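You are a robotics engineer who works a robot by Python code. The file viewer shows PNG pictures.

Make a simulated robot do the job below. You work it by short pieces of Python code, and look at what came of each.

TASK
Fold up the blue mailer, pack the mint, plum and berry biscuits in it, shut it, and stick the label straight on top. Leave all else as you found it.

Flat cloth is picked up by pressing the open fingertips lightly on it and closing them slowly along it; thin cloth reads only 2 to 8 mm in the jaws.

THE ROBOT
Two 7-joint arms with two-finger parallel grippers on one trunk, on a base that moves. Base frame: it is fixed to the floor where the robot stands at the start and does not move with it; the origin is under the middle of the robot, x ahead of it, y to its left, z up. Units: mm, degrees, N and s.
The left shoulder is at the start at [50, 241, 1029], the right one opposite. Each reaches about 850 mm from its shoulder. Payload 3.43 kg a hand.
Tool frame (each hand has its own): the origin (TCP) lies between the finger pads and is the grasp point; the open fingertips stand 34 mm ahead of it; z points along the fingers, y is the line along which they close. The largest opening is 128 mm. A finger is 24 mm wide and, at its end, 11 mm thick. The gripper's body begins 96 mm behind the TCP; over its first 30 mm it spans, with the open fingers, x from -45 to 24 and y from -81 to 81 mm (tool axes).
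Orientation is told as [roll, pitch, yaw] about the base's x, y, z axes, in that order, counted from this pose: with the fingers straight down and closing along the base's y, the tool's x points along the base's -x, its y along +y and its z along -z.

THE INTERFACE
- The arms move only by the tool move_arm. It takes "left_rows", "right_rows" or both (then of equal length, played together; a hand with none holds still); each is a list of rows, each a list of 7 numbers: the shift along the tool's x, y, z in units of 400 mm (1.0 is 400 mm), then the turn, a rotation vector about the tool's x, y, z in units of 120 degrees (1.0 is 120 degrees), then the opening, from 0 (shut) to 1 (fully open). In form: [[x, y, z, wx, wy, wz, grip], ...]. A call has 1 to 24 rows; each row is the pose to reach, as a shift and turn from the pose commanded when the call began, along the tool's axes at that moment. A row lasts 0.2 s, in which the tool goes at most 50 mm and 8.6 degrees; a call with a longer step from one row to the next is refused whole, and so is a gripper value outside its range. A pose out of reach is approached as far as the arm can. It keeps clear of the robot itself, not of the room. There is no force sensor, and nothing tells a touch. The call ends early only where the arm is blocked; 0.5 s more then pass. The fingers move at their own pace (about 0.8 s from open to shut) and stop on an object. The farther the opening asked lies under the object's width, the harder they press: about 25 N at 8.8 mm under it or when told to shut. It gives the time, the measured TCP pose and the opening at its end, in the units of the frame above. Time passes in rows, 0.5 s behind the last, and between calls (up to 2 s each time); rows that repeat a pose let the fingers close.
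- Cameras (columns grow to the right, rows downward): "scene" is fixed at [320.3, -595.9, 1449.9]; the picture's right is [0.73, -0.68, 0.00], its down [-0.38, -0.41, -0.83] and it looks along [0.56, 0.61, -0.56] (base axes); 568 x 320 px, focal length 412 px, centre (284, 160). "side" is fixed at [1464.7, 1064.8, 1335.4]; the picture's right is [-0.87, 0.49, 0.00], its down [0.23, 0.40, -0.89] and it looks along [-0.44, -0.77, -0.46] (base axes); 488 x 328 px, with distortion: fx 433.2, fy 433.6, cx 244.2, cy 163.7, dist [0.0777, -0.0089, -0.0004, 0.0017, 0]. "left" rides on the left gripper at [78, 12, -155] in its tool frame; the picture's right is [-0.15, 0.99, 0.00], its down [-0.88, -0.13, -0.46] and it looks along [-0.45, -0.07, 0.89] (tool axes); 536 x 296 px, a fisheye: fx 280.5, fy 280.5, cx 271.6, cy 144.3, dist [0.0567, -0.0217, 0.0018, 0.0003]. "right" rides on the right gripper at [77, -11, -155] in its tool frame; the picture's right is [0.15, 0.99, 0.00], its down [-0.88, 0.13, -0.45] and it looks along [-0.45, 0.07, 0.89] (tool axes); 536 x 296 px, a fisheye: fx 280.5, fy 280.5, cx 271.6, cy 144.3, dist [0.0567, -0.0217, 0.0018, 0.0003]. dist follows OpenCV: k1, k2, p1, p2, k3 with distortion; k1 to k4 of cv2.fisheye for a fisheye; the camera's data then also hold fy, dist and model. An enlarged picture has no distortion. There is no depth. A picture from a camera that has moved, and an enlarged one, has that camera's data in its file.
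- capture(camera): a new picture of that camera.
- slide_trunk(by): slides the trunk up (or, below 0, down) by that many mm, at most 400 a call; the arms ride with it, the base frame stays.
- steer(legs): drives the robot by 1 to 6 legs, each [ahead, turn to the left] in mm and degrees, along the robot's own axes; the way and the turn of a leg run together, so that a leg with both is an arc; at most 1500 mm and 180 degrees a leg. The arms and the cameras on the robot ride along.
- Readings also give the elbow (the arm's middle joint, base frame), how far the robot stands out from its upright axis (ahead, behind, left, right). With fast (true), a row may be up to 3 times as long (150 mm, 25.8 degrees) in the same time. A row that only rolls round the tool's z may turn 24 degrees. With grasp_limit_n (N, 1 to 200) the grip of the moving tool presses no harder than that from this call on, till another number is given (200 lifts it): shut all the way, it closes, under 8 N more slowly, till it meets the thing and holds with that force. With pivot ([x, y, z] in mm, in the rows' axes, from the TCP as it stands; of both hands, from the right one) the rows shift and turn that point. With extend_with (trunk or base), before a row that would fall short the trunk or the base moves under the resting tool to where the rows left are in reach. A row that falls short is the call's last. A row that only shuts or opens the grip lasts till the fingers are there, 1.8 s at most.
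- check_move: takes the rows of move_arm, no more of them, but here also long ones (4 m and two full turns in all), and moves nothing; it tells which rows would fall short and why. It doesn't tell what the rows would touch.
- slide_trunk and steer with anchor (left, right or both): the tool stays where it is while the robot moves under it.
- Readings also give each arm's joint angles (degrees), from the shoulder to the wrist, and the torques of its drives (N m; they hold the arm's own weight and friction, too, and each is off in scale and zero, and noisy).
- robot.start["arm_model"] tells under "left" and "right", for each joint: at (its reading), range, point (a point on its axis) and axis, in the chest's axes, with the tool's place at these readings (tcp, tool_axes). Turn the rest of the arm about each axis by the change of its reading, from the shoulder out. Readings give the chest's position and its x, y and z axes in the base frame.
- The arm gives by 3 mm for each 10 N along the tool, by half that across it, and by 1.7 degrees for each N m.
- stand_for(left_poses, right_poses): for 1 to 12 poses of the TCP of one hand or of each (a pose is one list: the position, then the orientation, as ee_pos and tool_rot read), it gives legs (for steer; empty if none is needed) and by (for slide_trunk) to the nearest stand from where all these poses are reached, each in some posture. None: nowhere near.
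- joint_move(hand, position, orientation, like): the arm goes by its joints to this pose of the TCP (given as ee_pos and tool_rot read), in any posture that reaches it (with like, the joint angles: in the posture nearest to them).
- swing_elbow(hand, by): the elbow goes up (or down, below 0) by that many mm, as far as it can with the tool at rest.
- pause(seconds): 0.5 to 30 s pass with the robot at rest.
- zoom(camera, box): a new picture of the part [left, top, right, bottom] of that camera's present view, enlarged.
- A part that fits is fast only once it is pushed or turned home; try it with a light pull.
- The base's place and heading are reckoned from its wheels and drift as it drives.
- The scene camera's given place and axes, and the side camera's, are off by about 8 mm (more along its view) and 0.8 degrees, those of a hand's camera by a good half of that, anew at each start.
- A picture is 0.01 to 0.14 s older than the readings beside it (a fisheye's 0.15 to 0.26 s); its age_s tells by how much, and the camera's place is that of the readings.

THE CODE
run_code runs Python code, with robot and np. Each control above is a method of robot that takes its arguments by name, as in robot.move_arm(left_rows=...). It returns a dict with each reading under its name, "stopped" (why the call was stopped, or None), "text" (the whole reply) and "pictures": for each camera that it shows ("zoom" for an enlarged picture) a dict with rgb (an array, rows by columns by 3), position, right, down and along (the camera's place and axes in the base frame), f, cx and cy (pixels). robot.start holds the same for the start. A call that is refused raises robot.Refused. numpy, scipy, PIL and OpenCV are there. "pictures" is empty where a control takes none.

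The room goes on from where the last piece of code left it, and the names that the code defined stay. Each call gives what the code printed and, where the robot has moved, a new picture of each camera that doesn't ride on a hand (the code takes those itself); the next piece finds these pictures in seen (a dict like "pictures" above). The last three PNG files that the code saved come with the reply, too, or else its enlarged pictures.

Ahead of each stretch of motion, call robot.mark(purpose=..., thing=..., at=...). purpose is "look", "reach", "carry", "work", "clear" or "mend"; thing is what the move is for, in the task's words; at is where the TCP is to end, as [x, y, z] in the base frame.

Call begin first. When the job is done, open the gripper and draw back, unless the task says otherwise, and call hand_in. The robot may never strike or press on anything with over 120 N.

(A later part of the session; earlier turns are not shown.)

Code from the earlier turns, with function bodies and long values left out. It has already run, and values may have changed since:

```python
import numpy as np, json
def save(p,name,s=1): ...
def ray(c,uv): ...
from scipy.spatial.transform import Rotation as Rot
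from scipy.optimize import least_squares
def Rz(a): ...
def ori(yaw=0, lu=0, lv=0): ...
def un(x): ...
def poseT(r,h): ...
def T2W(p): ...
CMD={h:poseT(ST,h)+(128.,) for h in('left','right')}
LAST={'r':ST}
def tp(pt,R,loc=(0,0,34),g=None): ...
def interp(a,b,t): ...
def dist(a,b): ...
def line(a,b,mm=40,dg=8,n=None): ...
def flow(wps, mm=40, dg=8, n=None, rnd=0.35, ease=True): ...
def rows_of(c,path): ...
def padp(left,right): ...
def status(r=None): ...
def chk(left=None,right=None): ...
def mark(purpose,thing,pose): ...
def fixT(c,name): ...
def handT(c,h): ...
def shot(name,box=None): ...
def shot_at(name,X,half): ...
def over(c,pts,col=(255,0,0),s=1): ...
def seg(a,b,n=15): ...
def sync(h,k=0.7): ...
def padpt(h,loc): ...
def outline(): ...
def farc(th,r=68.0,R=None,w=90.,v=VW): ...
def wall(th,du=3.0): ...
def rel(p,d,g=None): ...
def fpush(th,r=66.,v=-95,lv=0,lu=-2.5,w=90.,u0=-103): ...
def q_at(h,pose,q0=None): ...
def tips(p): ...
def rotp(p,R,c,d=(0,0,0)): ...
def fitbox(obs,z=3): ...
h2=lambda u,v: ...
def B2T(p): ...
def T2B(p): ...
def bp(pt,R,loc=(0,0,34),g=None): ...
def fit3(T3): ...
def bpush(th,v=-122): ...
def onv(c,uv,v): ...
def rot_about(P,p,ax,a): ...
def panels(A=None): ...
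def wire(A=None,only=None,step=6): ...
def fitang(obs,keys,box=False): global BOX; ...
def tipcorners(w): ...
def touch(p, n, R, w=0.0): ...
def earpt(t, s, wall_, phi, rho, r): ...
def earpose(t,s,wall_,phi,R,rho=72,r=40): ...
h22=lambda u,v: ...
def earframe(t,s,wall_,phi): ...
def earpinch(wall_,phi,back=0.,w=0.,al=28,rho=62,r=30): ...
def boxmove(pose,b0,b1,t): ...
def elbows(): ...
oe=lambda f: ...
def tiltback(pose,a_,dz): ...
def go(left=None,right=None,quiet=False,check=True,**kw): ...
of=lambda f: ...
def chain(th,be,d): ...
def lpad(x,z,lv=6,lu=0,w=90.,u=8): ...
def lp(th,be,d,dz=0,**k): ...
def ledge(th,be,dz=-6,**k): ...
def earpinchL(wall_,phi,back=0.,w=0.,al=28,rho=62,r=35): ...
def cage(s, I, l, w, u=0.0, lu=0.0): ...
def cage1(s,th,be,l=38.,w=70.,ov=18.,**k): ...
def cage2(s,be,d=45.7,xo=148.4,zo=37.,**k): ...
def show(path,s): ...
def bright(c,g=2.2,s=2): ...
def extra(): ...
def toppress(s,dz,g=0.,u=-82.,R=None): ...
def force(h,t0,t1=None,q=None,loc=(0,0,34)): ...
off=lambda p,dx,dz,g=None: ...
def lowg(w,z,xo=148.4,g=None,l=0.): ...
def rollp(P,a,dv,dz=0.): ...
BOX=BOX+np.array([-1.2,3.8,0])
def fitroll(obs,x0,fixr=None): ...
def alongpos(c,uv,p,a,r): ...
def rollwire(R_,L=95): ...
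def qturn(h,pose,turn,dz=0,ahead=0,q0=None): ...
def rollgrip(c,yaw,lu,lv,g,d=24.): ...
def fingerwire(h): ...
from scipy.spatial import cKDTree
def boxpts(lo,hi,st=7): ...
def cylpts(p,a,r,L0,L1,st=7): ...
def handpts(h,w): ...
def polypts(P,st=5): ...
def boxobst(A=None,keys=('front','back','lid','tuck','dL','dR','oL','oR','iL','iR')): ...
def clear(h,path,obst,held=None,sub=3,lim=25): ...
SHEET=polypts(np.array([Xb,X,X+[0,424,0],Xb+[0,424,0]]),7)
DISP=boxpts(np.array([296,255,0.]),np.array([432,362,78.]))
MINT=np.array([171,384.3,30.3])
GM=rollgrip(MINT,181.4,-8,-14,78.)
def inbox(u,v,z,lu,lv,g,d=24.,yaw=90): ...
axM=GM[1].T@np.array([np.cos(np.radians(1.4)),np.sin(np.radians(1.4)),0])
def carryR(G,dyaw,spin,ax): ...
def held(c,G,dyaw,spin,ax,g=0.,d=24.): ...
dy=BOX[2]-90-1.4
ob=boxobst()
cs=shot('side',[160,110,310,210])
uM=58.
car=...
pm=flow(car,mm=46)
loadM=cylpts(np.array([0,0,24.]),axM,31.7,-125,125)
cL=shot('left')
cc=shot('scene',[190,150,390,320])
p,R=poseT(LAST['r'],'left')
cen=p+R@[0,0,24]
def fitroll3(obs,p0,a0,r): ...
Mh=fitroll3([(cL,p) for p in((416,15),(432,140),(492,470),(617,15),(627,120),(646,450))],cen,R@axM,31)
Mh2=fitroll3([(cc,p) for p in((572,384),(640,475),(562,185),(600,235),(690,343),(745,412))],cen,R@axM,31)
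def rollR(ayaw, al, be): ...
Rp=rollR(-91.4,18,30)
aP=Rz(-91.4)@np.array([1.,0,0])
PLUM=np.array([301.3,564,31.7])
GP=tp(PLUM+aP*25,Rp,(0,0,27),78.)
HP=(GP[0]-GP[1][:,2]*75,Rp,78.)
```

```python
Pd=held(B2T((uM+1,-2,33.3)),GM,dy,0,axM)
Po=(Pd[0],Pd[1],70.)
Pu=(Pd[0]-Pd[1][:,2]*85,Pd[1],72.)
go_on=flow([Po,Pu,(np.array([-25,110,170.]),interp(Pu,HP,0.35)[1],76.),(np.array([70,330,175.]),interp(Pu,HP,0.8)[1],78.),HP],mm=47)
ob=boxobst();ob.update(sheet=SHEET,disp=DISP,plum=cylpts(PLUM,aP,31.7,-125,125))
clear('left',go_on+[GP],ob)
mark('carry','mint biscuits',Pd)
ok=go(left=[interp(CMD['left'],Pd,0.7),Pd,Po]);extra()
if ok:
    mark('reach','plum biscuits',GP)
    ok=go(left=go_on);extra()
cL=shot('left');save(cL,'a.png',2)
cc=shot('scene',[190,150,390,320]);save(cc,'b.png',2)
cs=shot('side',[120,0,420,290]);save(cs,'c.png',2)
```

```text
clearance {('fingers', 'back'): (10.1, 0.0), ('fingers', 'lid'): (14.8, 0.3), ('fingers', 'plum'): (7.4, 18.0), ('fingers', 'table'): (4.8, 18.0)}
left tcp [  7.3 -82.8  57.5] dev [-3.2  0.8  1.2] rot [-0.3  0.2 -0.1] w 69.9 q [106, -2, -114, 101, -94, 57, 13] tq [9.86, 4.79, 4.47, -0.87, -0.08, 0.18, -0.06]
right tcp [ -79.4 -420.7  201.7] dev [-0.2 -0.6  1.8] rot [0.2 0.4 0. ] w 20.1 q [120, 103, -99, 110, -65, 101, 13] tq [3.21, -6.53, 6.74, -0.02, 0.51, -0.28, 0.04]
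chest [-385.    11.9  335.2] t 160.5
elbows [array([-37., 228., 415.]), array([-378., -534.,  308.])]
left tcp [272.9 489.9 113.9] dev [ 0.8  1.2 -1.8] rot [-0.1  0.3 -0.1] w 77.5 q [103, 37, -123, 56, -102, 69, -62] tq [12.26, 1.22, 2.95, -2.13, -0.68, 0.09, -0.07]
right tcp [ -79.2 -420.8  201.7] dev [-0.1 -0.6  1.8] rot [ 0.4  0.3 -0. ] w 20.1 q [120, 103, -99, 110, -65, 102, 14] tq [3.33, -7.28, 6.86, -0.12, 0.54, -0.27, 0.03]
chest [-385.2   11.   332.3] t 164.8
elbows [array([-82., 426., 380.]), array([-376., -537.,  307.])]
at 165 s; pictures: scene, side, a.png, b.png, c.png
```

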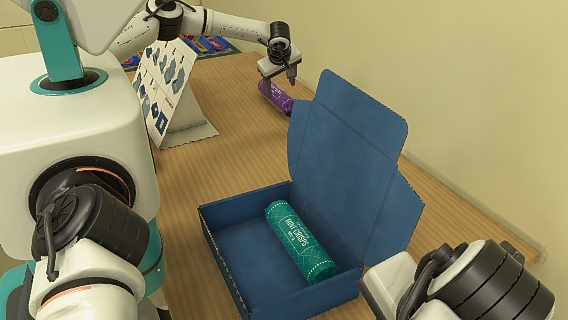

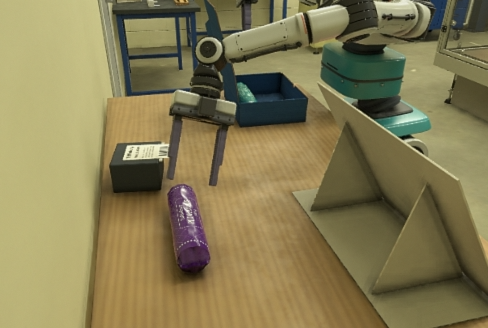

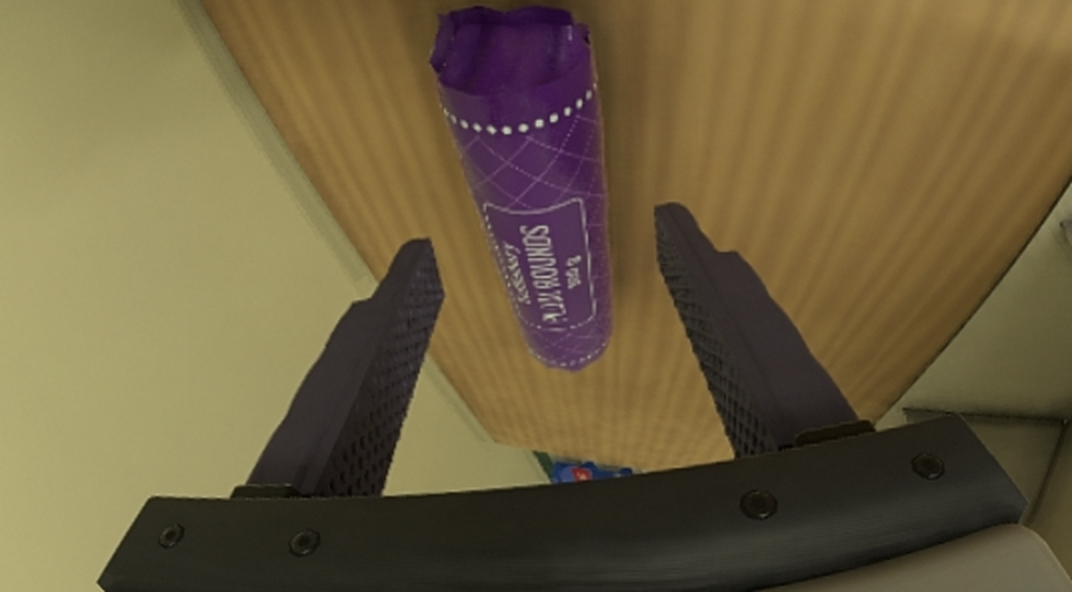

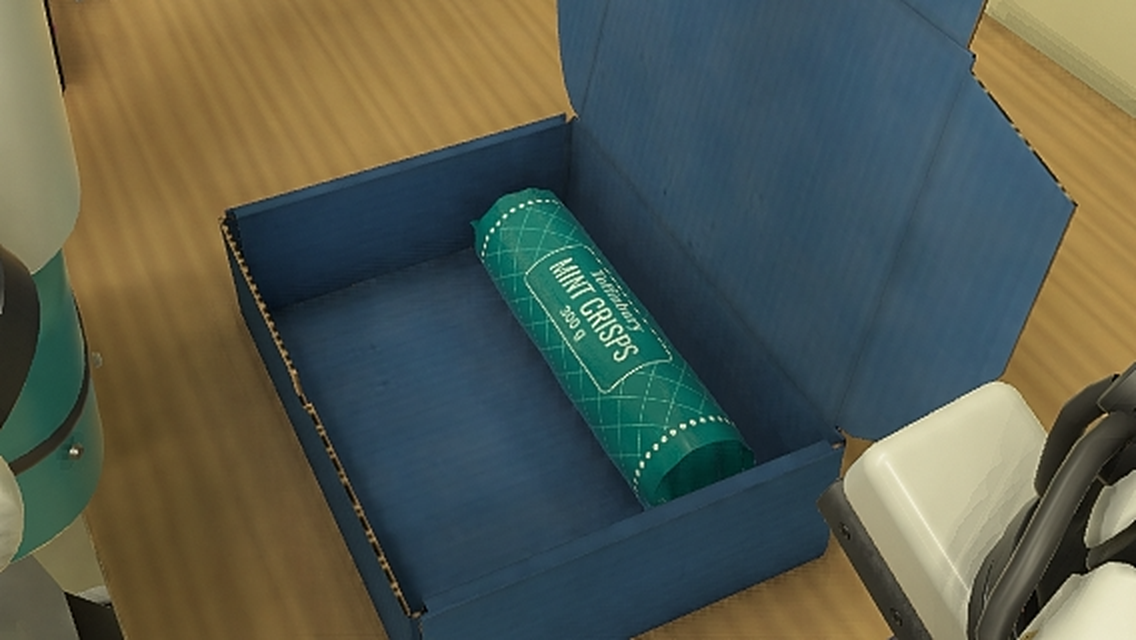

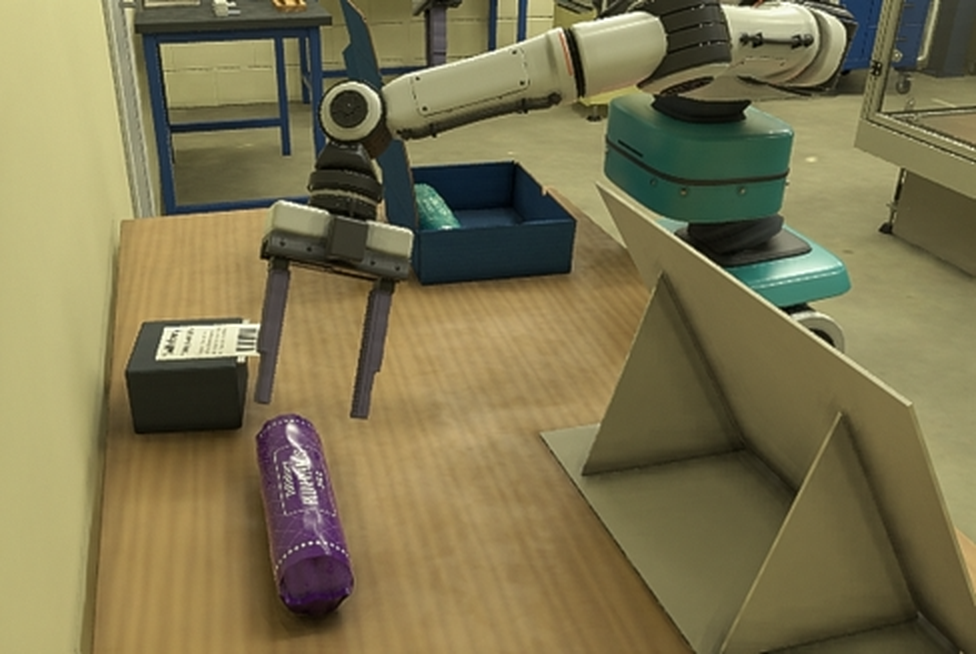

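```python
P2=fitroll([(cL,p) for p in((445,120),(480,225),(522,335),(598,90),(607,200),(611,320))],(301.3,564,88.6))
print([alongpos(cL,uv,*P2) for uv in((520,129),(535,213),(565,330),(568,367))])
P3=fitroll([(cL,p) for p in((445,120),(480,225),(522,335),(598,90),(607,200),(611,320))],(301.3,564,88.6),fixr=31)
Mh2=fitroll3([(cc,p) for p in((485,268),(565,388),(633,488),(562,205),(655,323),(738,428))],B2T((57,0,34)),Rz(BOX[2])@np.array([0,-1.,0]),31)
print([alongpos(cc,uv,*Mh2) for uv in((515,209),(555,252),(640,371),(680,428))])
S=np.array([-335,252,333.])
def elbow_pred(W,W0,E0):
    l1=np.linalg.norm(E0-S);l2=np.linalg.norm(W0-E0);a0=(W0-S)/np.linalg.norm(W0-S);n=(E0-S)-a0*((E0-S)@a0);n/=np.linalg.norm(n)
    d=np.linalg.norm(W-S);a=(W-S)/d;n=n-a*(n@a);n/=np.linalg.norm(n);x=(l1*l1-l2*l2+d*d)/(2*d);return S+a*x+n*np.sqrt(l1*l1-x*x)
W0=CMD['left'][0]-CMD['left'][1][:,2]*236;W=GP[0]-Rp[:,2]*236;E=elbow_pred(W,W0,elbows()[0]);print(E.round(0))
print(cKDTree(SHEET).query(np.linspace(E,W,40))[0].min())
```

```text
[306.6 563.9  30.3] yaw 88.4 r 30.3 [ 0.3  0.8 -1.   0.2  0.7 -0.9]
[-90.3, -45.5, 54.6, 103.0]
[306.4 563.9  31. ] yaw 88.4 r 31 [-0.6 -0.1 -1.9 -0.6 -0.  -1.6]
[57.5  0.  34. ] [ 0.01 -1.    0.  ] 30.1 [-0.5  0.3  0.3 -0.4  0.   0.4]
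[-95.2, -50.7, 49.8, 91.8]
[-64. 403. 327.]
71.91024174694032
at 165 s; pictures: none, as the robot has not moved
```

```python
aP=Rz(-91.6)@np.array([1.,0,0]);PLUM=np.array([305.5,567.5,31.4]);Rp=rollR(-91.6,18,30)
OFFP=25.
GP=tp(PLUM+aP*OFFP+[0,0,1.2],Rp,(0,0,27),78.)
axP=Rp.T@aP;locP=np.array([0,0,27.])-axP*OFFP
def hp(c,dyaw,g=0.): return tp(np.array(c,float),Rz(dyaw)@Rp,tuple(locP),g)
dP=BOX[2]+1.6
carP=[hp(PLUM+[0,0,1.2],0),hp(PLUM+[-30,-15,115],0),hp((110,395,160),dP),hp((-45,215,155),dP),hp(B2T((-20,0,145)),dP),hp(B2T((-20,0,100)),dP),hp(B2T((-20,0,50)),dP)]
pp_=flow(carP,mm=47)
loadP=cylpts(locP,axP,31.5,-125,125)
ob=boxobst();ob.update(sheet=SHEET,disp=DISP,mint=cylpts(B2T((57.5,0,34.5)),Rz(BOX[2])@[0,1.,0],31.5,-105,105))
clear('left',pp_,ob,held=(loadP,63.))
chk(left=[GP]+pp_);print(q_at('left',pp_[-1]),len(pp_))
```

```text
clearance {('load', 'oL'): (18.6, 18.7), ('load', 'iL'): (14.5, 18.7), ('load', 'oR'): (21.6, 19.3), ('load', 'iR'): (15.0, 19.3), ('fingers', 'mint'): (6.8, 21.0), ('load', 'mint'): (16.5, 21.0), ('load', 'table'): (18.5, 21.0)}
23 rows: left hand would fall short: row 19, 20, 21, 22, 23 (row 19: the arm would meet the robot's body; short by 45.0 mm and 0.0 degrees; no clear posture reaches the last pose from here; it does with the tool turned by [-27.0, 9.0, -9.0] degrees about the base axes; with extend_with the robot looks for a place from which the rows are in reach)
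(array([  86.,  -23., -100.,   70., -101.,  115.,   16.]), np.float64(142.2), 0) 22
at 165 s; pictures: scene, side
```

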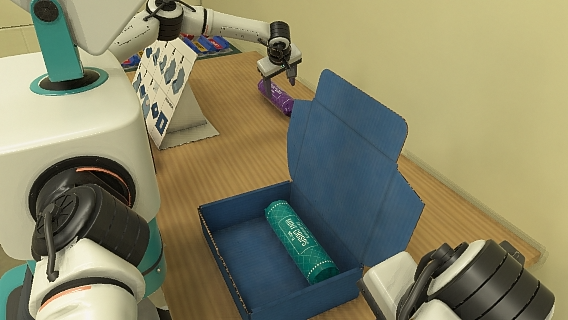

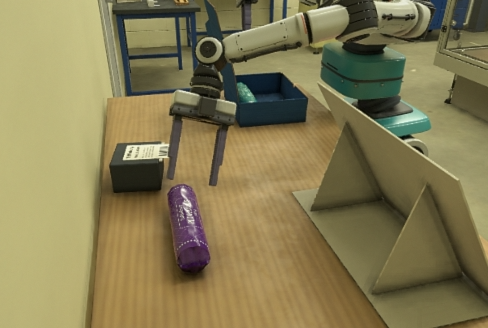

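```python
def hp2(c,dyaw,spin,g=0.,R0=None,loc=None):
    R0=Rp if R0 is None else R0
    return tp(np.array(c,float),Rz(dyaw)@Rot.from_rotvec(np.radians(spin)*aP).as_matrix()@R0,tuple(locP if loc is None else loc),g)
q0=LAST['r']['left_joint angles']
for sgn in(1,-1):
  for spin in(-18,-33):
    q=q0;out=[]
    for t,c in((0.15,PLUM+[-30,-15,115]),(0.4,(110,350,160)),(0.75,(-20,200,155)),(1,B2T((-20,0,145))),(1,B2T((-20,0,35)))):
        q,e,m=q_at('left',hp2(c,(dP+sgn*180)*t,spin*t),q)
    print(sgn,spin,q,e,m,hp2(c,dP+180,spin)[1][:,2].round(2))
for be in(20,24,30):
  for off in(0,25):
    for spin in(-18,-28):
        R_=rollR(-91.6,18,be);l_=np.array([0,0,27.])-R_.T@aP*off
        print(be,off,spin,q_at('left',tp(PLUM,R_,tuple(l_),0))[0][3],q_at('left',hp2(B2T((-20,0,35)),dP,spin,R0=R_,loc=l_),[108,-1,-112,102,-92,58,12]))
```

```text
1 -18 [ 129.   -1. -143.  121.    5.    3.  106.] 0.0 4 [-0.02 -0.5  -0.87]
1 -33 [  29.   13.  -54.  131. -143.   98.  160.] 0.0 12 [ 0.2  -0.51 -0.84]
-1 -18 [  98.   23. -112.  121.  -96.   40. -172.] 9.8 0 [-0.02 -0.5  -0.87]
-1 -33 [ 104.   18. -120.  131. -130.   41. -144.] 0.0 13 [ 0.2  -0.51 -0.84]
20 0 -18 17.0 (array([  96.,  -22., -105.,   76.,  -79.,   95.,    4.]), np.float64(0.0), 1)
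20 0 -28 17.0 (array([  94.,  -22., -105.,   67.,  -73.,   97.,   -7.]), np.float64(0.0), 1)
20 25 -18 30.0 (array([  92.,  -23., -101.,   69.,  -84.,   99.,    2.]), np.float64(35.0), 0)
20 25 -28 30.0 (array([  89.,  -23., -101.,   60.,  -78.,  102.,   -8.]), np.float64(44.1), 0)
24 0 -18 24.0 (array([  93.,  -23., -104.,   71.,  -81.,  101.,    3.]), np.float64(21.1), 0)
24 0 -28 24.0 (array([  91.,  -23., -103.,   62.,  -76.,  103.,   -8.]), np.float64(27.0), 0)
24 25 -18 33.0 (array([  88.,  -23., -100.,   64.,  -87.,  105.,    1.]), np.float64(75.9), 0)
24 25 -28 33.0 (array([ 86., -23., -99.,  55., -82., 107.,  -9.]), np.float64(89.0), 0)
30 0 -18 28.0 (array([  87.,  -23., -102.,   64.,  -87.,  110.,    1.]), np.float64(76.9), 0)
30 0 -28 28.0 (array([  86.,  -23., -101.,   55.,  -83.,  111.,  -10.]), np.float64(88.9), 0)
30 25 -18 35.0 (array([ 84., -23., -99.,  57., -92., 112.,  -1.]), np.float64(137.7), 0)
30 25 -28 35.0 (array([ 83., -23., -99.,  48., -87., 114., -12.]), np.float64(155.2), 0)
at 165 s; pictures: none, as the robot has not moved
```

```python
SP=-34.
def hq(c,t,ts=None,g=0.): return hp2(c,(dP-180)*t,SP*(t if ts is None else ts),g)
carP=[hq(PLUM+[0,0,1.2],0),hq(PLUM+[-35,-20,115],0.03),hq((165,410,160),0.25),hq((85,290,160),0.5),hq((10,200,160),0.73),hq((-50,70,155),0.92),hq(B2T((-20,10,140)),1),hq(B2T((-20,0,95)),1),hq(B2T((-20,0,50)),1)]
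pp_=flow(carP,mm=47,dg=8.4)
clear('left',pp_,ob,held=(loadP,63.))
q=q0
for p in pp_[::2]:
    q,e,m=q_at('left',p,q);print(q,e,m,(p[0]-p[1][:,2]*236).round(0))
chk(left=[GP]+pp_);print(len(pp_),pp_[-1][1].round(2))
```

```text
clearance {('load', 'dL'): (0.9, 17.0), ('load', 'lid'): (14.0, 19.3), ('load', 'oL'): (14.9, 24.7), ('load', 'iL'): (11.5, 25.0), ('load', 'iR'): (15.0, 26.0), ('load', 'oR'): (21.6, 26.0), ('fingers', 'mint'): (5.7, 27.0), ('load', 'mint'): (16.3, 27.0), ('load', 'table'): (18.5, 27.0)}
[  88.   37. -101.   44. -116.   69.  -72.] 0.0 42 [220. 410. 275.]
[  98.   48. -100.   67. -116.   79.  -73.] 0.0 36 [176. 395. 354.]
[ 101.   59.  -97.   91. -117.   83.  -79.] 0.0 32 [105. 364. 373.]
[ 100.   66.  -94.  108. -115.   85.  -86.] 0.0 30 [ 45. 339. 381.]
[  99.   70.  -90.  119. -113.   84.  -96.] 0.0 25 [ -3. 322. 384.]
[  97.   73.  -86.  127. -110.   83. -108.] 0.0 17 [-39. 311. 385.]
[  95.   76.  -83.  134. -106.   81. -120.] 0.0 10 [-68. 302. 387.]
[  93.   78.  -80.  139. -103.   78. -133.] 0.0 5 [-93. 297. 386.]
[  91.   79.  -77.  143.  -99.   75. -147.] 0.0 1 [-112.  292.  386.]
[  91.   77.  -76.  144.  -96.   72. -159.] 23.2 0 [-125.  277.  384.]
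[  94.   69.  -81.  144.  -96.   69. -165.] 46.2 0 [-132.  245.  380.]
[ 103.   54.  -91.  144.  -99.   62. -166.] 26.4 0 [-131.  190.  373.]
[ 113.   32. -104.  138. -103.   50. -160.] 0.0 6 [-122.  110.  361.]
[ 111.   18. -118.  133. -124.   41. -145.] 0.0 11 [-119.   77.  287.]
29 rows: left hand would fall short: row 17, 18, 19, 20, 21, 22 (row 17: joint 4 at its end (1 is at the shoulder); short by 25.0 mm and 8.0 degrees; another posture of the arm reaches the last pose; with extend_with the robot looks for a place from which the rows are in reach)
28 [[ 0.17  0.96  0.22]
 [ 0.86 -0.04 -0.51]
 [-0.48  0.28 -0.83]]
at 165 s; pictures: scene, side
```

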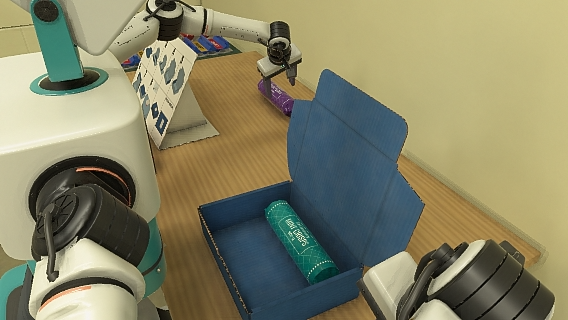

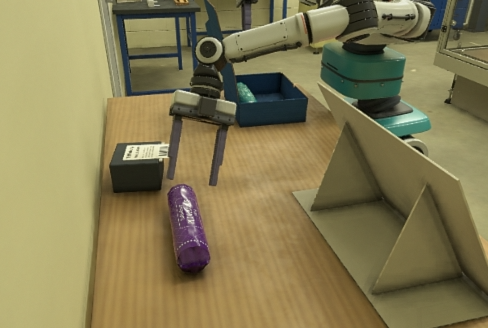

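```python
def hq2(c,t,al,be,g=0.): return tp(np.array(c,float),rollR(-91.6+(dP-180)*t,al,be),tuple(locP),g)
carP=[hq2(PLUM+[0,0,1.2],0,18,30),hq2(PLUM+[-35,-20,110],0.03,18,28),hq2((160,425,175),0.24,10,17),hq2((60,300,185),0.50,4,10),hq2((-35,190,180),0.72,0,10),hq2((-75,50,165),0.92,-6,20),hq2(B2T((-22,5,135)),1,-16,30),hq2(B2T((-20,0,95)),1,-16,30),hq2(B2T((-20,0,50)),1,-16,30)]
pp_=flow(carP,mm=48,dg=8.4)
clear('left',pp_,ob,held=(loadP,63.))
q=q0
for p in pp_[::2]:
    q,e,m=q_at('left',p,q);print(q,e,m,(p[0]-p[1][:,2]*236).round(0))
chk(left=[GP]+pp_);print(len(pp_),pp_[-1][1].round(2))
print(max(dist(a,b)[0] for a,b in zip(pp_,pp_[1:])),max(dist(a,b)[1] for a,b in zip(pp_,pp_[1:])))
```

```text
clearance {('load', 'dL'): (15.6, 17.3), ('load', 'oL'): (18.0, 24.7), ('load', 'iL'): (13.3, 25.3), ('load', 'oR'): (21.6, 26.0), ('load', 'iR'): (15.0, 26.0), ('fingers', 'mint'): (5.7, 27.0), ('load', 'mint'): (16.3, 27.0), ('load', 'table'): (18.5, 27.0)}
[  88.   38. -101.   45. -116.   69.  -72.] 0.0 43 [219. 412. 277.]
[  98.   50.  -98.   68. -114.   78.  -76.] 0.0 37 [169. 406. 361.]
[ 101.   60.  -95.   85. -108.   83.  -86.] 0.0 32 [114. 397. 395.]
[ 103.   66.  -92.   97. -101.   87.  -97.] 0.0 28 [ 71. 388. 419.]
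[ 105.   69.  -90.  104.  -94.   89. -109.] 0.0 26 [ 39. 373. 433.]
[ 107.   70.  -89.  110.  -88.   91. -119.] 0.0 24 [ 16. 353. 442.]
[ 109.   69.  -89.  116.  -82.   93. -129.] 0.0 22 [ -5. 328. 449.]
[ 109.   68.  -88.  123.  -78.   93. -137.] 0.0 21 [-32. 297. 450.]
[ 109.   65.  -85.  130.  -75.   93. -143.] 0.0 14 [-64. 262. 449.]
[ 107.   60.  -82.  136.  -74.   90. -149.] 0.0 8 [-93. 226. 443.]
[ 103.   53.  -79.  139.  -78.   85. -154.] 0.0 5 [-112.  191.  430.]
[ 101.   44.  -81.  140.  -85.   77. -160.] 0.0 4 [-124.  154.  411.]
[ 109.   31.  -98.  137.  -99.   57. -160.] 0.0 7 [-123.  101.  370.]
[ 111.   18. -118.  133. -124.   41. -145.] 0.0 11 [-119.   77.  288.]
29 rows: left hand would fall short: row 22 (row 22: joint 4 at its end (1 is at the shoulder); short by 83.0 mm and 329.0 degrees; another posture of the arm reaches the last pose; with extend_with the robot looks for a place from which the rows are in reach)
28 [[ 0.17  0.96  0.22]
 [ 0.86 -0.04 -0.51]
 [-0.48  0.28 -0.83]]
47.12208896504952 8.246365568883649
at 165 s; pictures: scene, side
```

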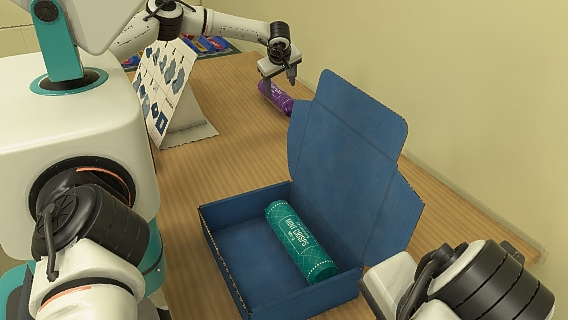

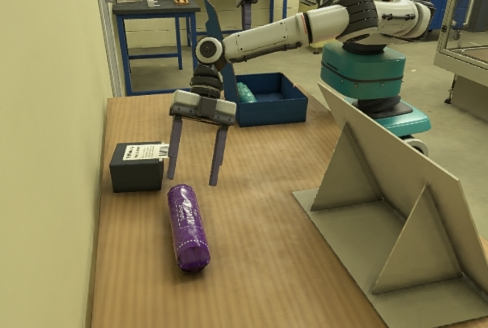

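```python
carP=[hq2(PLUM+[0,0,1.2],0,18,30),hq2(PLUM+[-35,-20,110],0.03,18,28),hq2((160,425,175),0.24,12,17),hq2((60,300,185),0.50,6,10),hq2((-38,185,180),0.72,6,8),hq2((-72,35,165),0.92,6,16),hq2(B2T((-22,0,135)),1,0,28),hq2(B2T((-20,0,92)),1,-8,30),hq2(B2T((-20,0,50)),1,-14,30)]
pp_=flow(carP,mm=48,dg=8.4)
clear('left',pp_,ob,held=(loadP,63.))
q=q0
for p in pp_[16:]:
    q,e,m=q_at('left',p,q);print(q,e,m,(p[0]-p[1][:,2]*236).round(0))
chk(left=[GP]+pp_);print(len(pp_))
chk(left=[GP]+pp_[1:16:2]+pp_[16:])
```

```text
clearance {('load', 'dL'): (15.5, 17.3), ('load', 'oL'): (21.0, 24.7), ('load', 'iL'): (14.7, 25.3), ('load', 'oR'): (21.6, 25.7), ('load', 'iR'): (15.0, 25.7), ('fingers', 'mint'): (4.9, 27.0), ('load', 'mint'): (16.6, 27.0), ('load', 'table'): (18.5, 27.0)}
[ 108.   66.  -86.  126.  -72.   92. -145.] 0.0 18 [-45. 278. 449.]
[ 105.   64.  -82.  128.  -70.   92. -148.] 0.0 16 [-55. 259. 448.]
[ 103.   60.  -79.  130.  -70.   91. -151.] 0.0 14 [-62. 238. 445.]
[ 100.   56.  -77.  131.  -70.   90. -154.] 0.0 13 [-66. 215. 441.]
[  97.   50.  -75.  130.  -71.   89. -157.] 0.0 14 [-67. 191. 435.]
[  95.   45.  -73.  129.  -73.   88. -160.] 0.0 12 [-67. 166. 429.]
[  92.   39.  -73.  128.  -76.   86. -164.] 0.0 8 [-66. 139. 420.]
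[  90.   33.  -75.  126.  -81.   81. -169.] 0.0 3 [-65. 110. 404.]
[  89.   28.  -79.  123.  -86.   74. -172.] 3.9 0 [-62.  83. 381.]
[  97.   26.  -95.  125.  -93.   57. -172.] 2.0 0 [-74.  71. 343.]
[ 113.   19. -119.  130. -114.   36. -152.] 0.0 14 [-101.   76.  292.]
[ 109.   18. -120.  131. -125.   38. -145.] 0.0 13 [-111.   77.  271.]
29 rows: left hand would fall short: row 22 (row 22: the arm would meet the robot's body; short by 65.0 mm and 272.0 degrees; another posture of the arm reaches the last pose; with extend_with the robot looks for a place from which the rows are in reach)
28
21 rows: left hand would fall short: row 19 (row 19: the arm would meet the robot's body; short by 32.0 mm and 281.0 degrees; another posture of the arm reaches the last pose; with extend_with the robot looks for a place from which the rows are in reach)
at 165 s; pictures: scene, side
```

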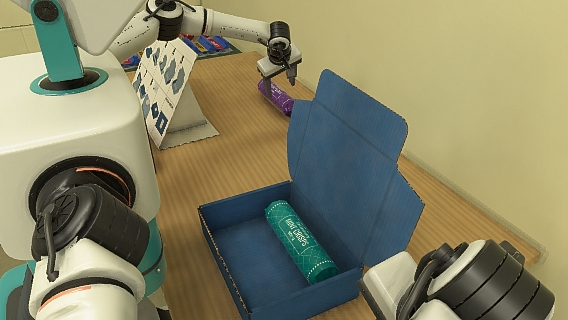

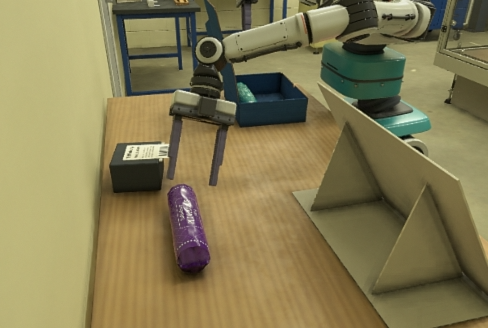

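```python
def rows_of(c,path):
    out=[];pv=np.zeros(3)
    for p,R,g in path:
        v=np.degrees(Rot.from_matrix(c[1].T@R).as_rotvec());n=np.linalg.norm(v)
        if n>90:
            v2=v*(n-360)/n
            if np.linalg.norm(v2-pv)<np.linalg.norm(v-pv): v=v2
        pv=v;out.append([*map(float,(p-c[0])@c[1]/400),*map(float,v/120),float(np.clip(g/128,0,1))])
    return out
carP=[hq2(PLUM+[0,0,1.2],0,18,30),hq2(PLUM+[-35,-20,110],0.03,18,28),hq2((160,425,175),0.24,11,17),hq2((60,300,185),0.50,5,10),hq2((-38,185,180),0.72,2,8),hq2((-72,30,165),0.91,-2,15),hq2(B2T((-22,0,135)),0.99,-11,27),hq2(B2T((-20,0,92)),1,-14,30),hq2(B2T((-21,0,50)),1,-15,30)]
pp_=flow(carP,mm=48,dg=8.4)
clear('left',pp_,ob,held=(loadP,63.))
q=q0
for p in pp_[16:]:
    q,e,m=q_at('left',p,q);print(q,e,m,(p[0]-p[1][:,2]*236).round(0))
chk(left=[GP]+pp_);print(len(pp_))
```

```text
clearance {('load', 'dL'): (15.2, 17.3), ('load', 'oL'): (21.0, 25.3), ('load', 'iL'): (14.4, 25.3), ('load', 'oR'): (21.5, 25.7), ('load', 'iR'): (15.0, 25.7), ('fingers', 'mint'): (6.1, 27.0), ('load', 'mint'): (17.4, 27.0), ('load', 'table'): (18.5, 27.0)}
[ 110.   65.  -87.  128.  -73.   92. -143.] 0.0 16 [-53. 266. 450.]
[ 108.   62.  -84.  130.  -72.   92. -145.] 0.0 14 [-66. 245. 449.]
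[ 107.   58.  -83.  132.  -72.   91. -148.] 0.0 12 [-77. 222. 447.]
[ 106.   53.  -81.  134.  -72.   89. -149.] 0.0 10 [-86. 197. 442.]
[ 104.   47.  -80.  134.  -74.   87. -152.] 0.0 10 [-93. 170. 437.]
[ 103.   42.  -80.  134.  -77.   84. -154.] 0.0 10 [-98. 144. 431.]
[ 102.   36.  -81.  133.  -81.   81. -157.] 0.0 11 [-103.  119.  421.]
[ 102.   31.  -85.  132.  -86.   74. -160.] 0.0 12 [-107.   96.  404.]
[ 105.   26.  -92.  131.  -93.   64. -161.] 0.0 11 [-109.   76.  381.]
[ 112.   22. -107.  131. -103.   47. -158.] 0.0 13 [-110.   70.  340.]
[ 112.   18. -119.  132. -121.   38. -146.] 0.0 12 [-114.   77.  289.]
[ 108.   18. -119.  132. -127.   40. -144.] 0.0 12 [-116.   77.  270.]
29 rows: every row is in reach
28
at 165 s; pictures: scene, side
```

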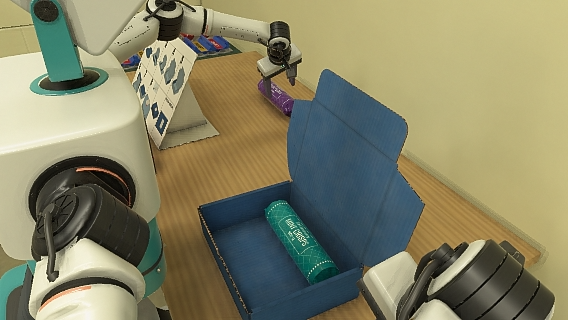

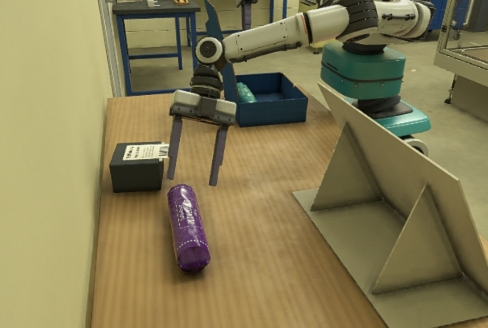

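```python
mark('reach','plum biscuits',GP)
ok=go(left=flow([CMD['left'],GP],mm=32)+[(GP[0],GP[1],0.)]);extra()
cL=shot('left');save(cL,'a.png',2)
cs=shot('side',[110,150,270,280]);save(cs,'b.png',2)
```

```text
left tcp [295.2 530.3  53.9] dev [-2.   1.1 -0.9] rot [-0.2  0.2 -0.3] w 62.1 q [90, 31, -120, 35, -99, 60, -73] tq [13.17, 2.7, 2.53, -2.97, -0.54, 0.07, -0.06]
right tcp [ -79.4 -420.7  201.7] dev [-0.2 -0.6  1.8] rot [ 0.4  0.3 -0. ] w 20.1 q [120, 103, -99, 110, -65, 102, 14] tq [3.42, -6.78, 6.79, 0.01, 0.51, -0.28, 0.02]
chest [-385.3   11.1  332.3] t 167.2
elbows [array([-60., 398., 326.]), array([-376., -537.,  307.])]
at 167 s; pictures: scene, side, a.png, b.png
```

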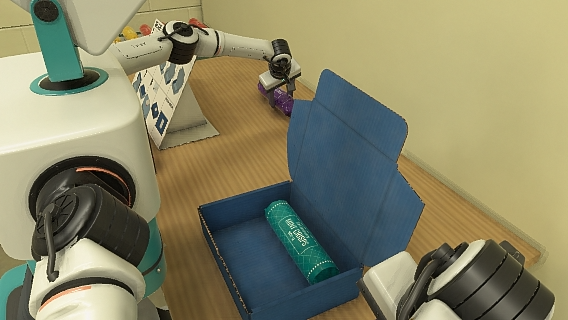

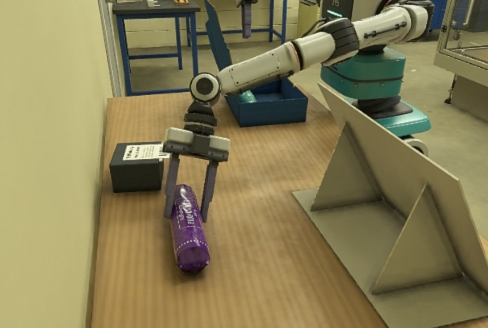

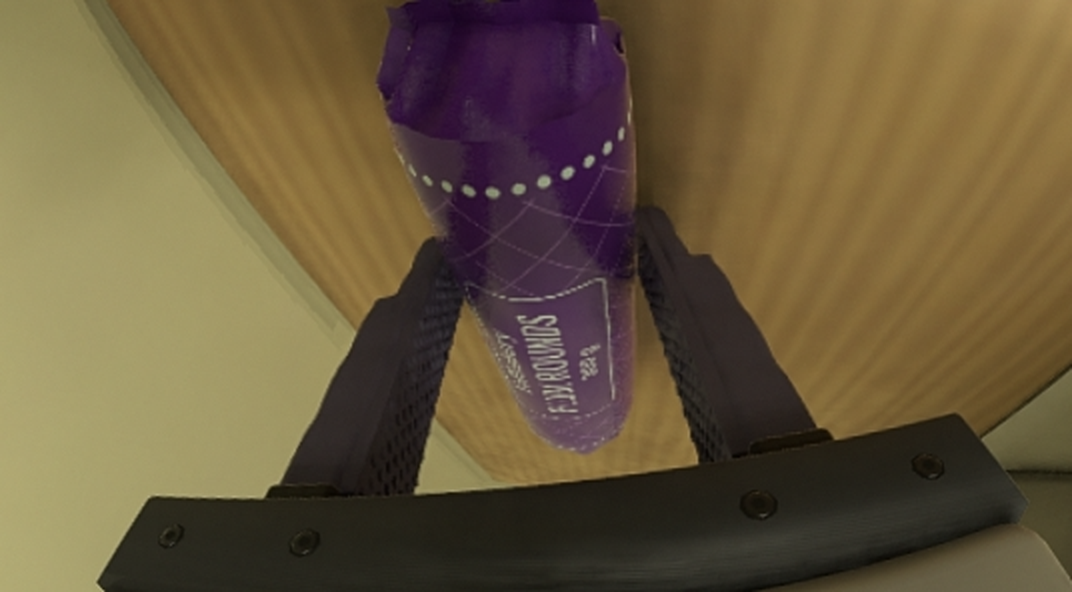

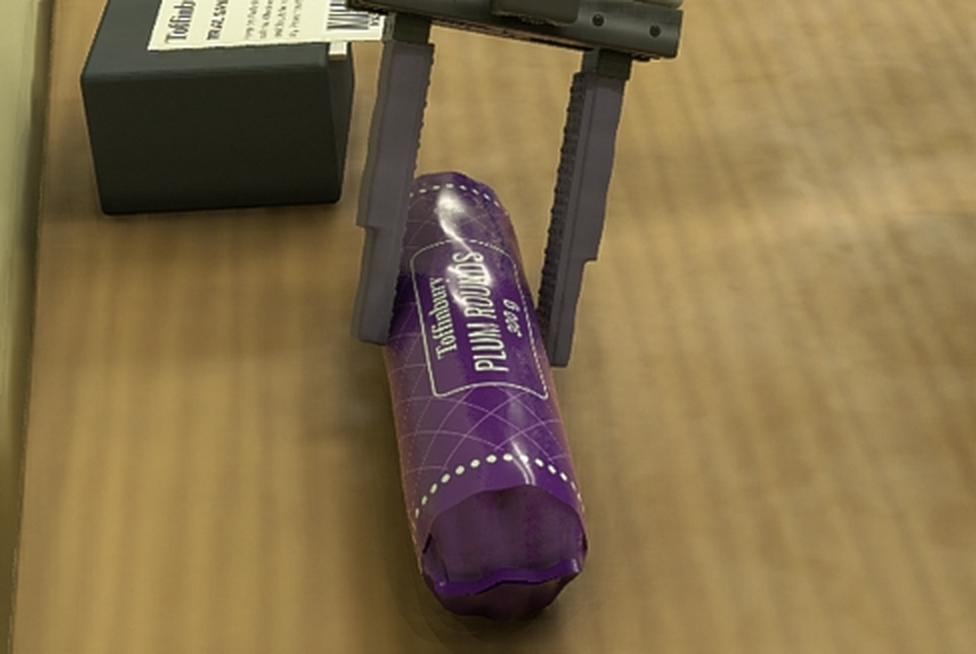

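```python
cL0=cL
mark('carry','plum biscuits',hq2(B2T((0,0,34.5)),1,-15,30))
ok=go(left=pp_[:4]);extra()
cL=shot('left');save(cL,'a.png',2)
```

```text
left tcp [222.7 483.3 174.6] dev [-1.4  0.8 -0.9] rot [-0.3  0.3 -0.2] w 62.1 q [115, 53, -120, 78, -101, 71, -78] tq [11.59, -1.04, 5.84, -1.86, -0.77, 0.06, -0.2]
right tcp [ -79.1 -420.6  201.8] dev [ 0.1 -0.4  1.9] rot [ 0.4  0.3 -0. ] w 20.1 q [120, 103, -99, 110, -66, 101, 13] tq [3.84, -6.26, 6.92, 0.21, 0.46, -0.26, 0.06]
chest [-385.5   11.8  337.8] t 168.5
elbows [array([-146.,  489.,  409.]), array([-377., -538.,  307.])]
at 168 s; pictures: scene, side, a.png
```

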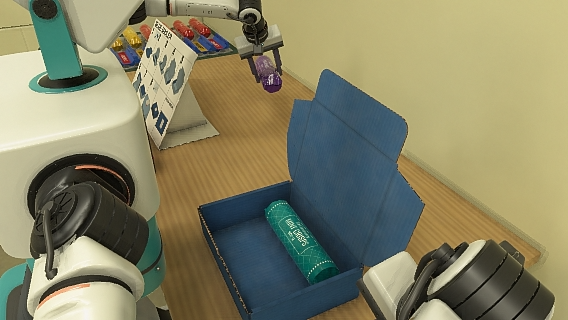

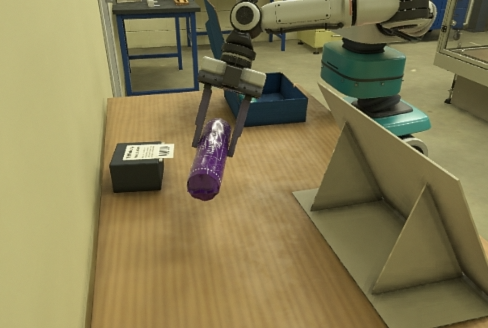

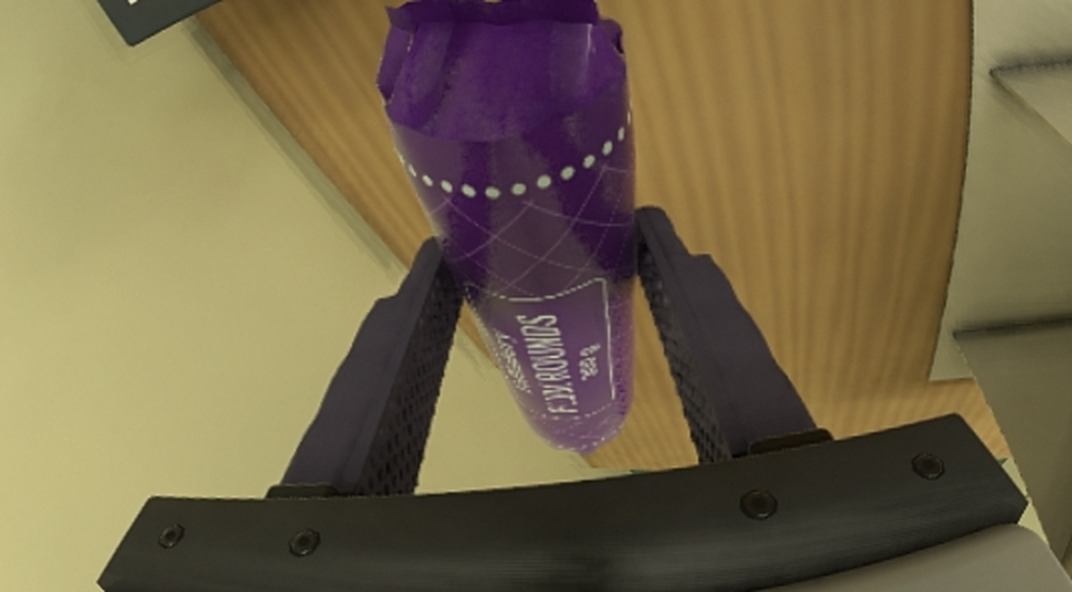

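```python
ok=go(left=pp_[4:]);extra()
cL=shot('left');save(cL,'a.png',2)
cc=shot('scene',[190,150,390,320]);save(cc,'b.png',2)
p,R=poseT(LAST['r'],'left');print(T2B(p+R@locP).round(1),((R@axP)@Rz(BOX[2])).round(3))
```

```text
left tcp [-71.  -44.   75.9] dev [-2.8 -0.8  3.4] rot [-0.9  0.3 -0.2] w 62.1 q [100, 22, -113, 132, -125, 47, -151] tq [8.42, 3.16, 3.51, 1.61, -0.2, 0.23, -0.17]
right tcp [ -79.3 -420.6  201.8] dev [-0.1 -0.4  1.9] rot [ 0.2  0.3 -0.2] w 20.1 q [120, 103, -99, 110, -65, 101, 13] tq [2.94, -6.51, 6.73, 0.03, 0.5, -0.3, 0.03]
chest [-384.6   12.2  333.3] t 173.8
elbows [array([-43., 351., 379.]), array([-382., -536.,  306.])]
[-24.   -1.3  53.9] [ 0.004  1.    -0.016]
at 174 s; pictures: scene, side, a.png, b.png
```

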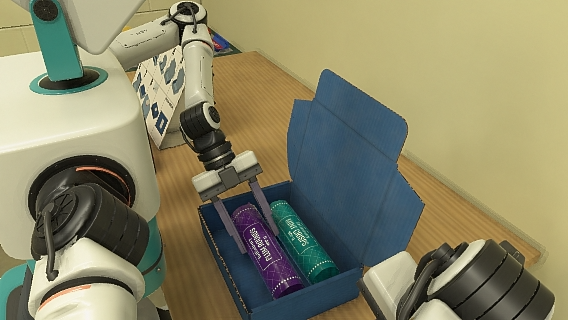

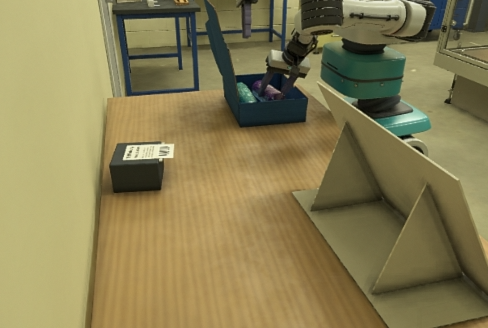

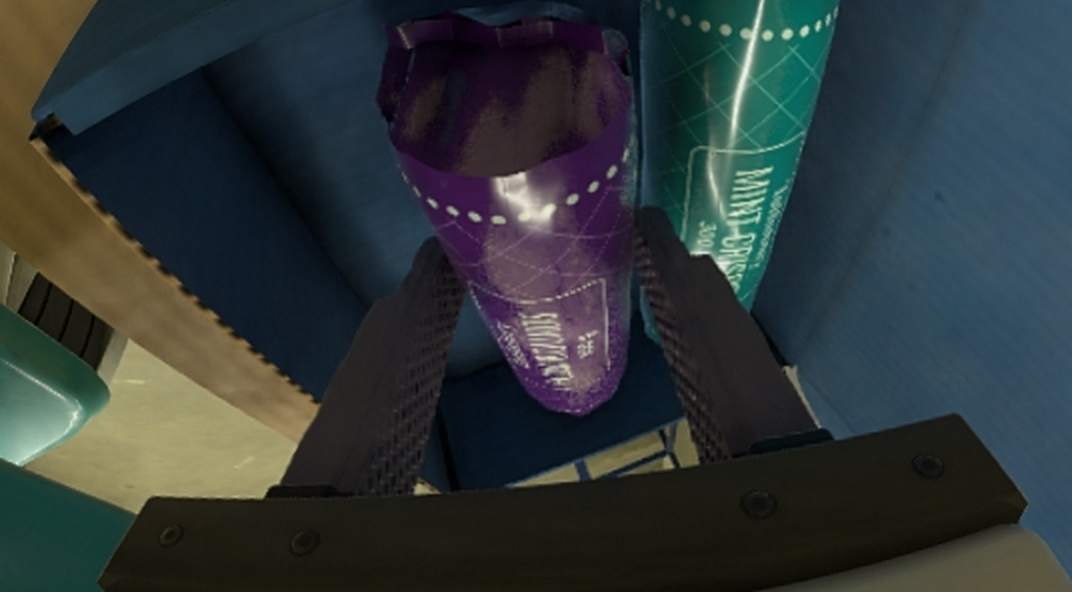

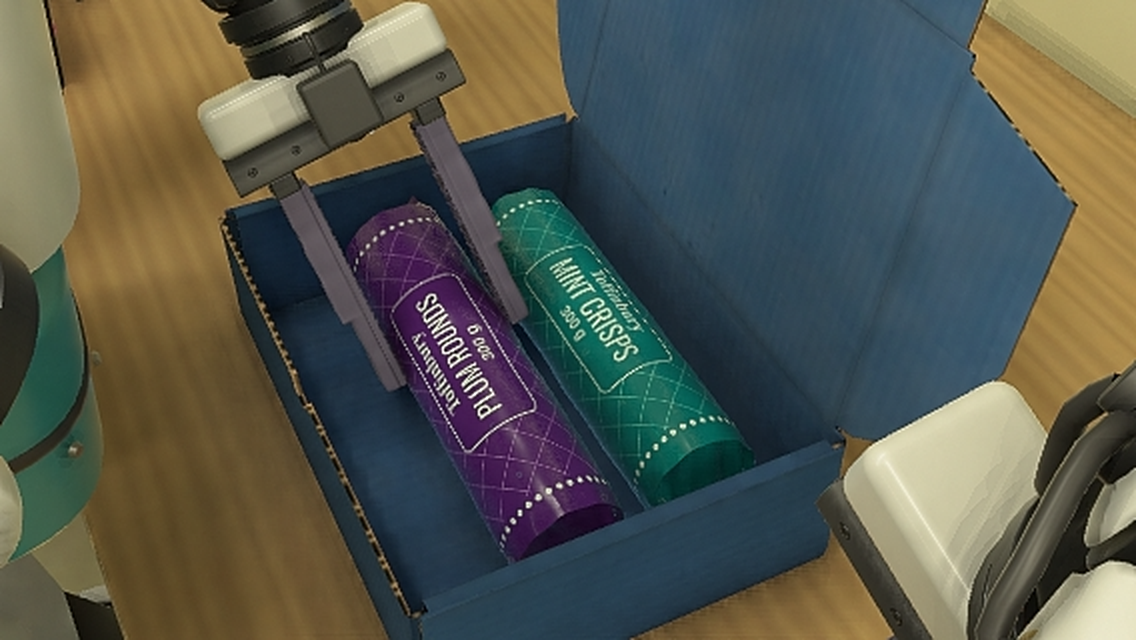

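```python
pl=[hq2(B2T((-20,0,38)),1,-15,30),hq2(B2T((-19,0,31.5)),1,-15,30),hq2(B2T((-12,0,34)),1,-15,30),hq2(B2T((-4,0,34)),1,-15,30),hq2(B2T((1,0,33)),1,-15,30)]
ok=go(left=pl);extra()
cL=shot('left');save(cL,'a.png',2)
cc=shot('scene',[190,150,390,320]);save(cc,'b.png',2)
p,R=poseT(LAST['r'],'left');print(T2B(p+R@locP).round(1),((R@axP)@Rz(BOX[2])).round(3))
cs=shot('side',[215,50,325,135]);save(cs,'c.png',2)
```

```text
left tcp [-52.3 -42.7  61.7] dev [-6.1  1.4  6.2] rot [-0.8  0.4 -0.5] w 61.9 q [99, 22, -115, 128, -125, 43, -155] tq [8.62, 4.82, 1.7, -2.9, -0.17, 1.31, -0.17]
right tcp [ -79.6 -421.2  201.6] dev [-0.4 -1.   1.7] rot [ 0.2  0.2 -0.2] w 20.1 q [120, 103, -99, 110, -65, 101, 13] tq [3.63, -7.13, 6.88, -0.17, 0.54, -0.23, 0.05]
chest [-385.9   11.6  333.8] t 175.0
elbows [array([-42., 349., 374.]), array([-382., -536.,  306.])]
[-5.7  0.8 39.6] [ 0.009  1.    -0.014]
at 175 s; pictures: scene, side, a.png, b.png, c.png
```

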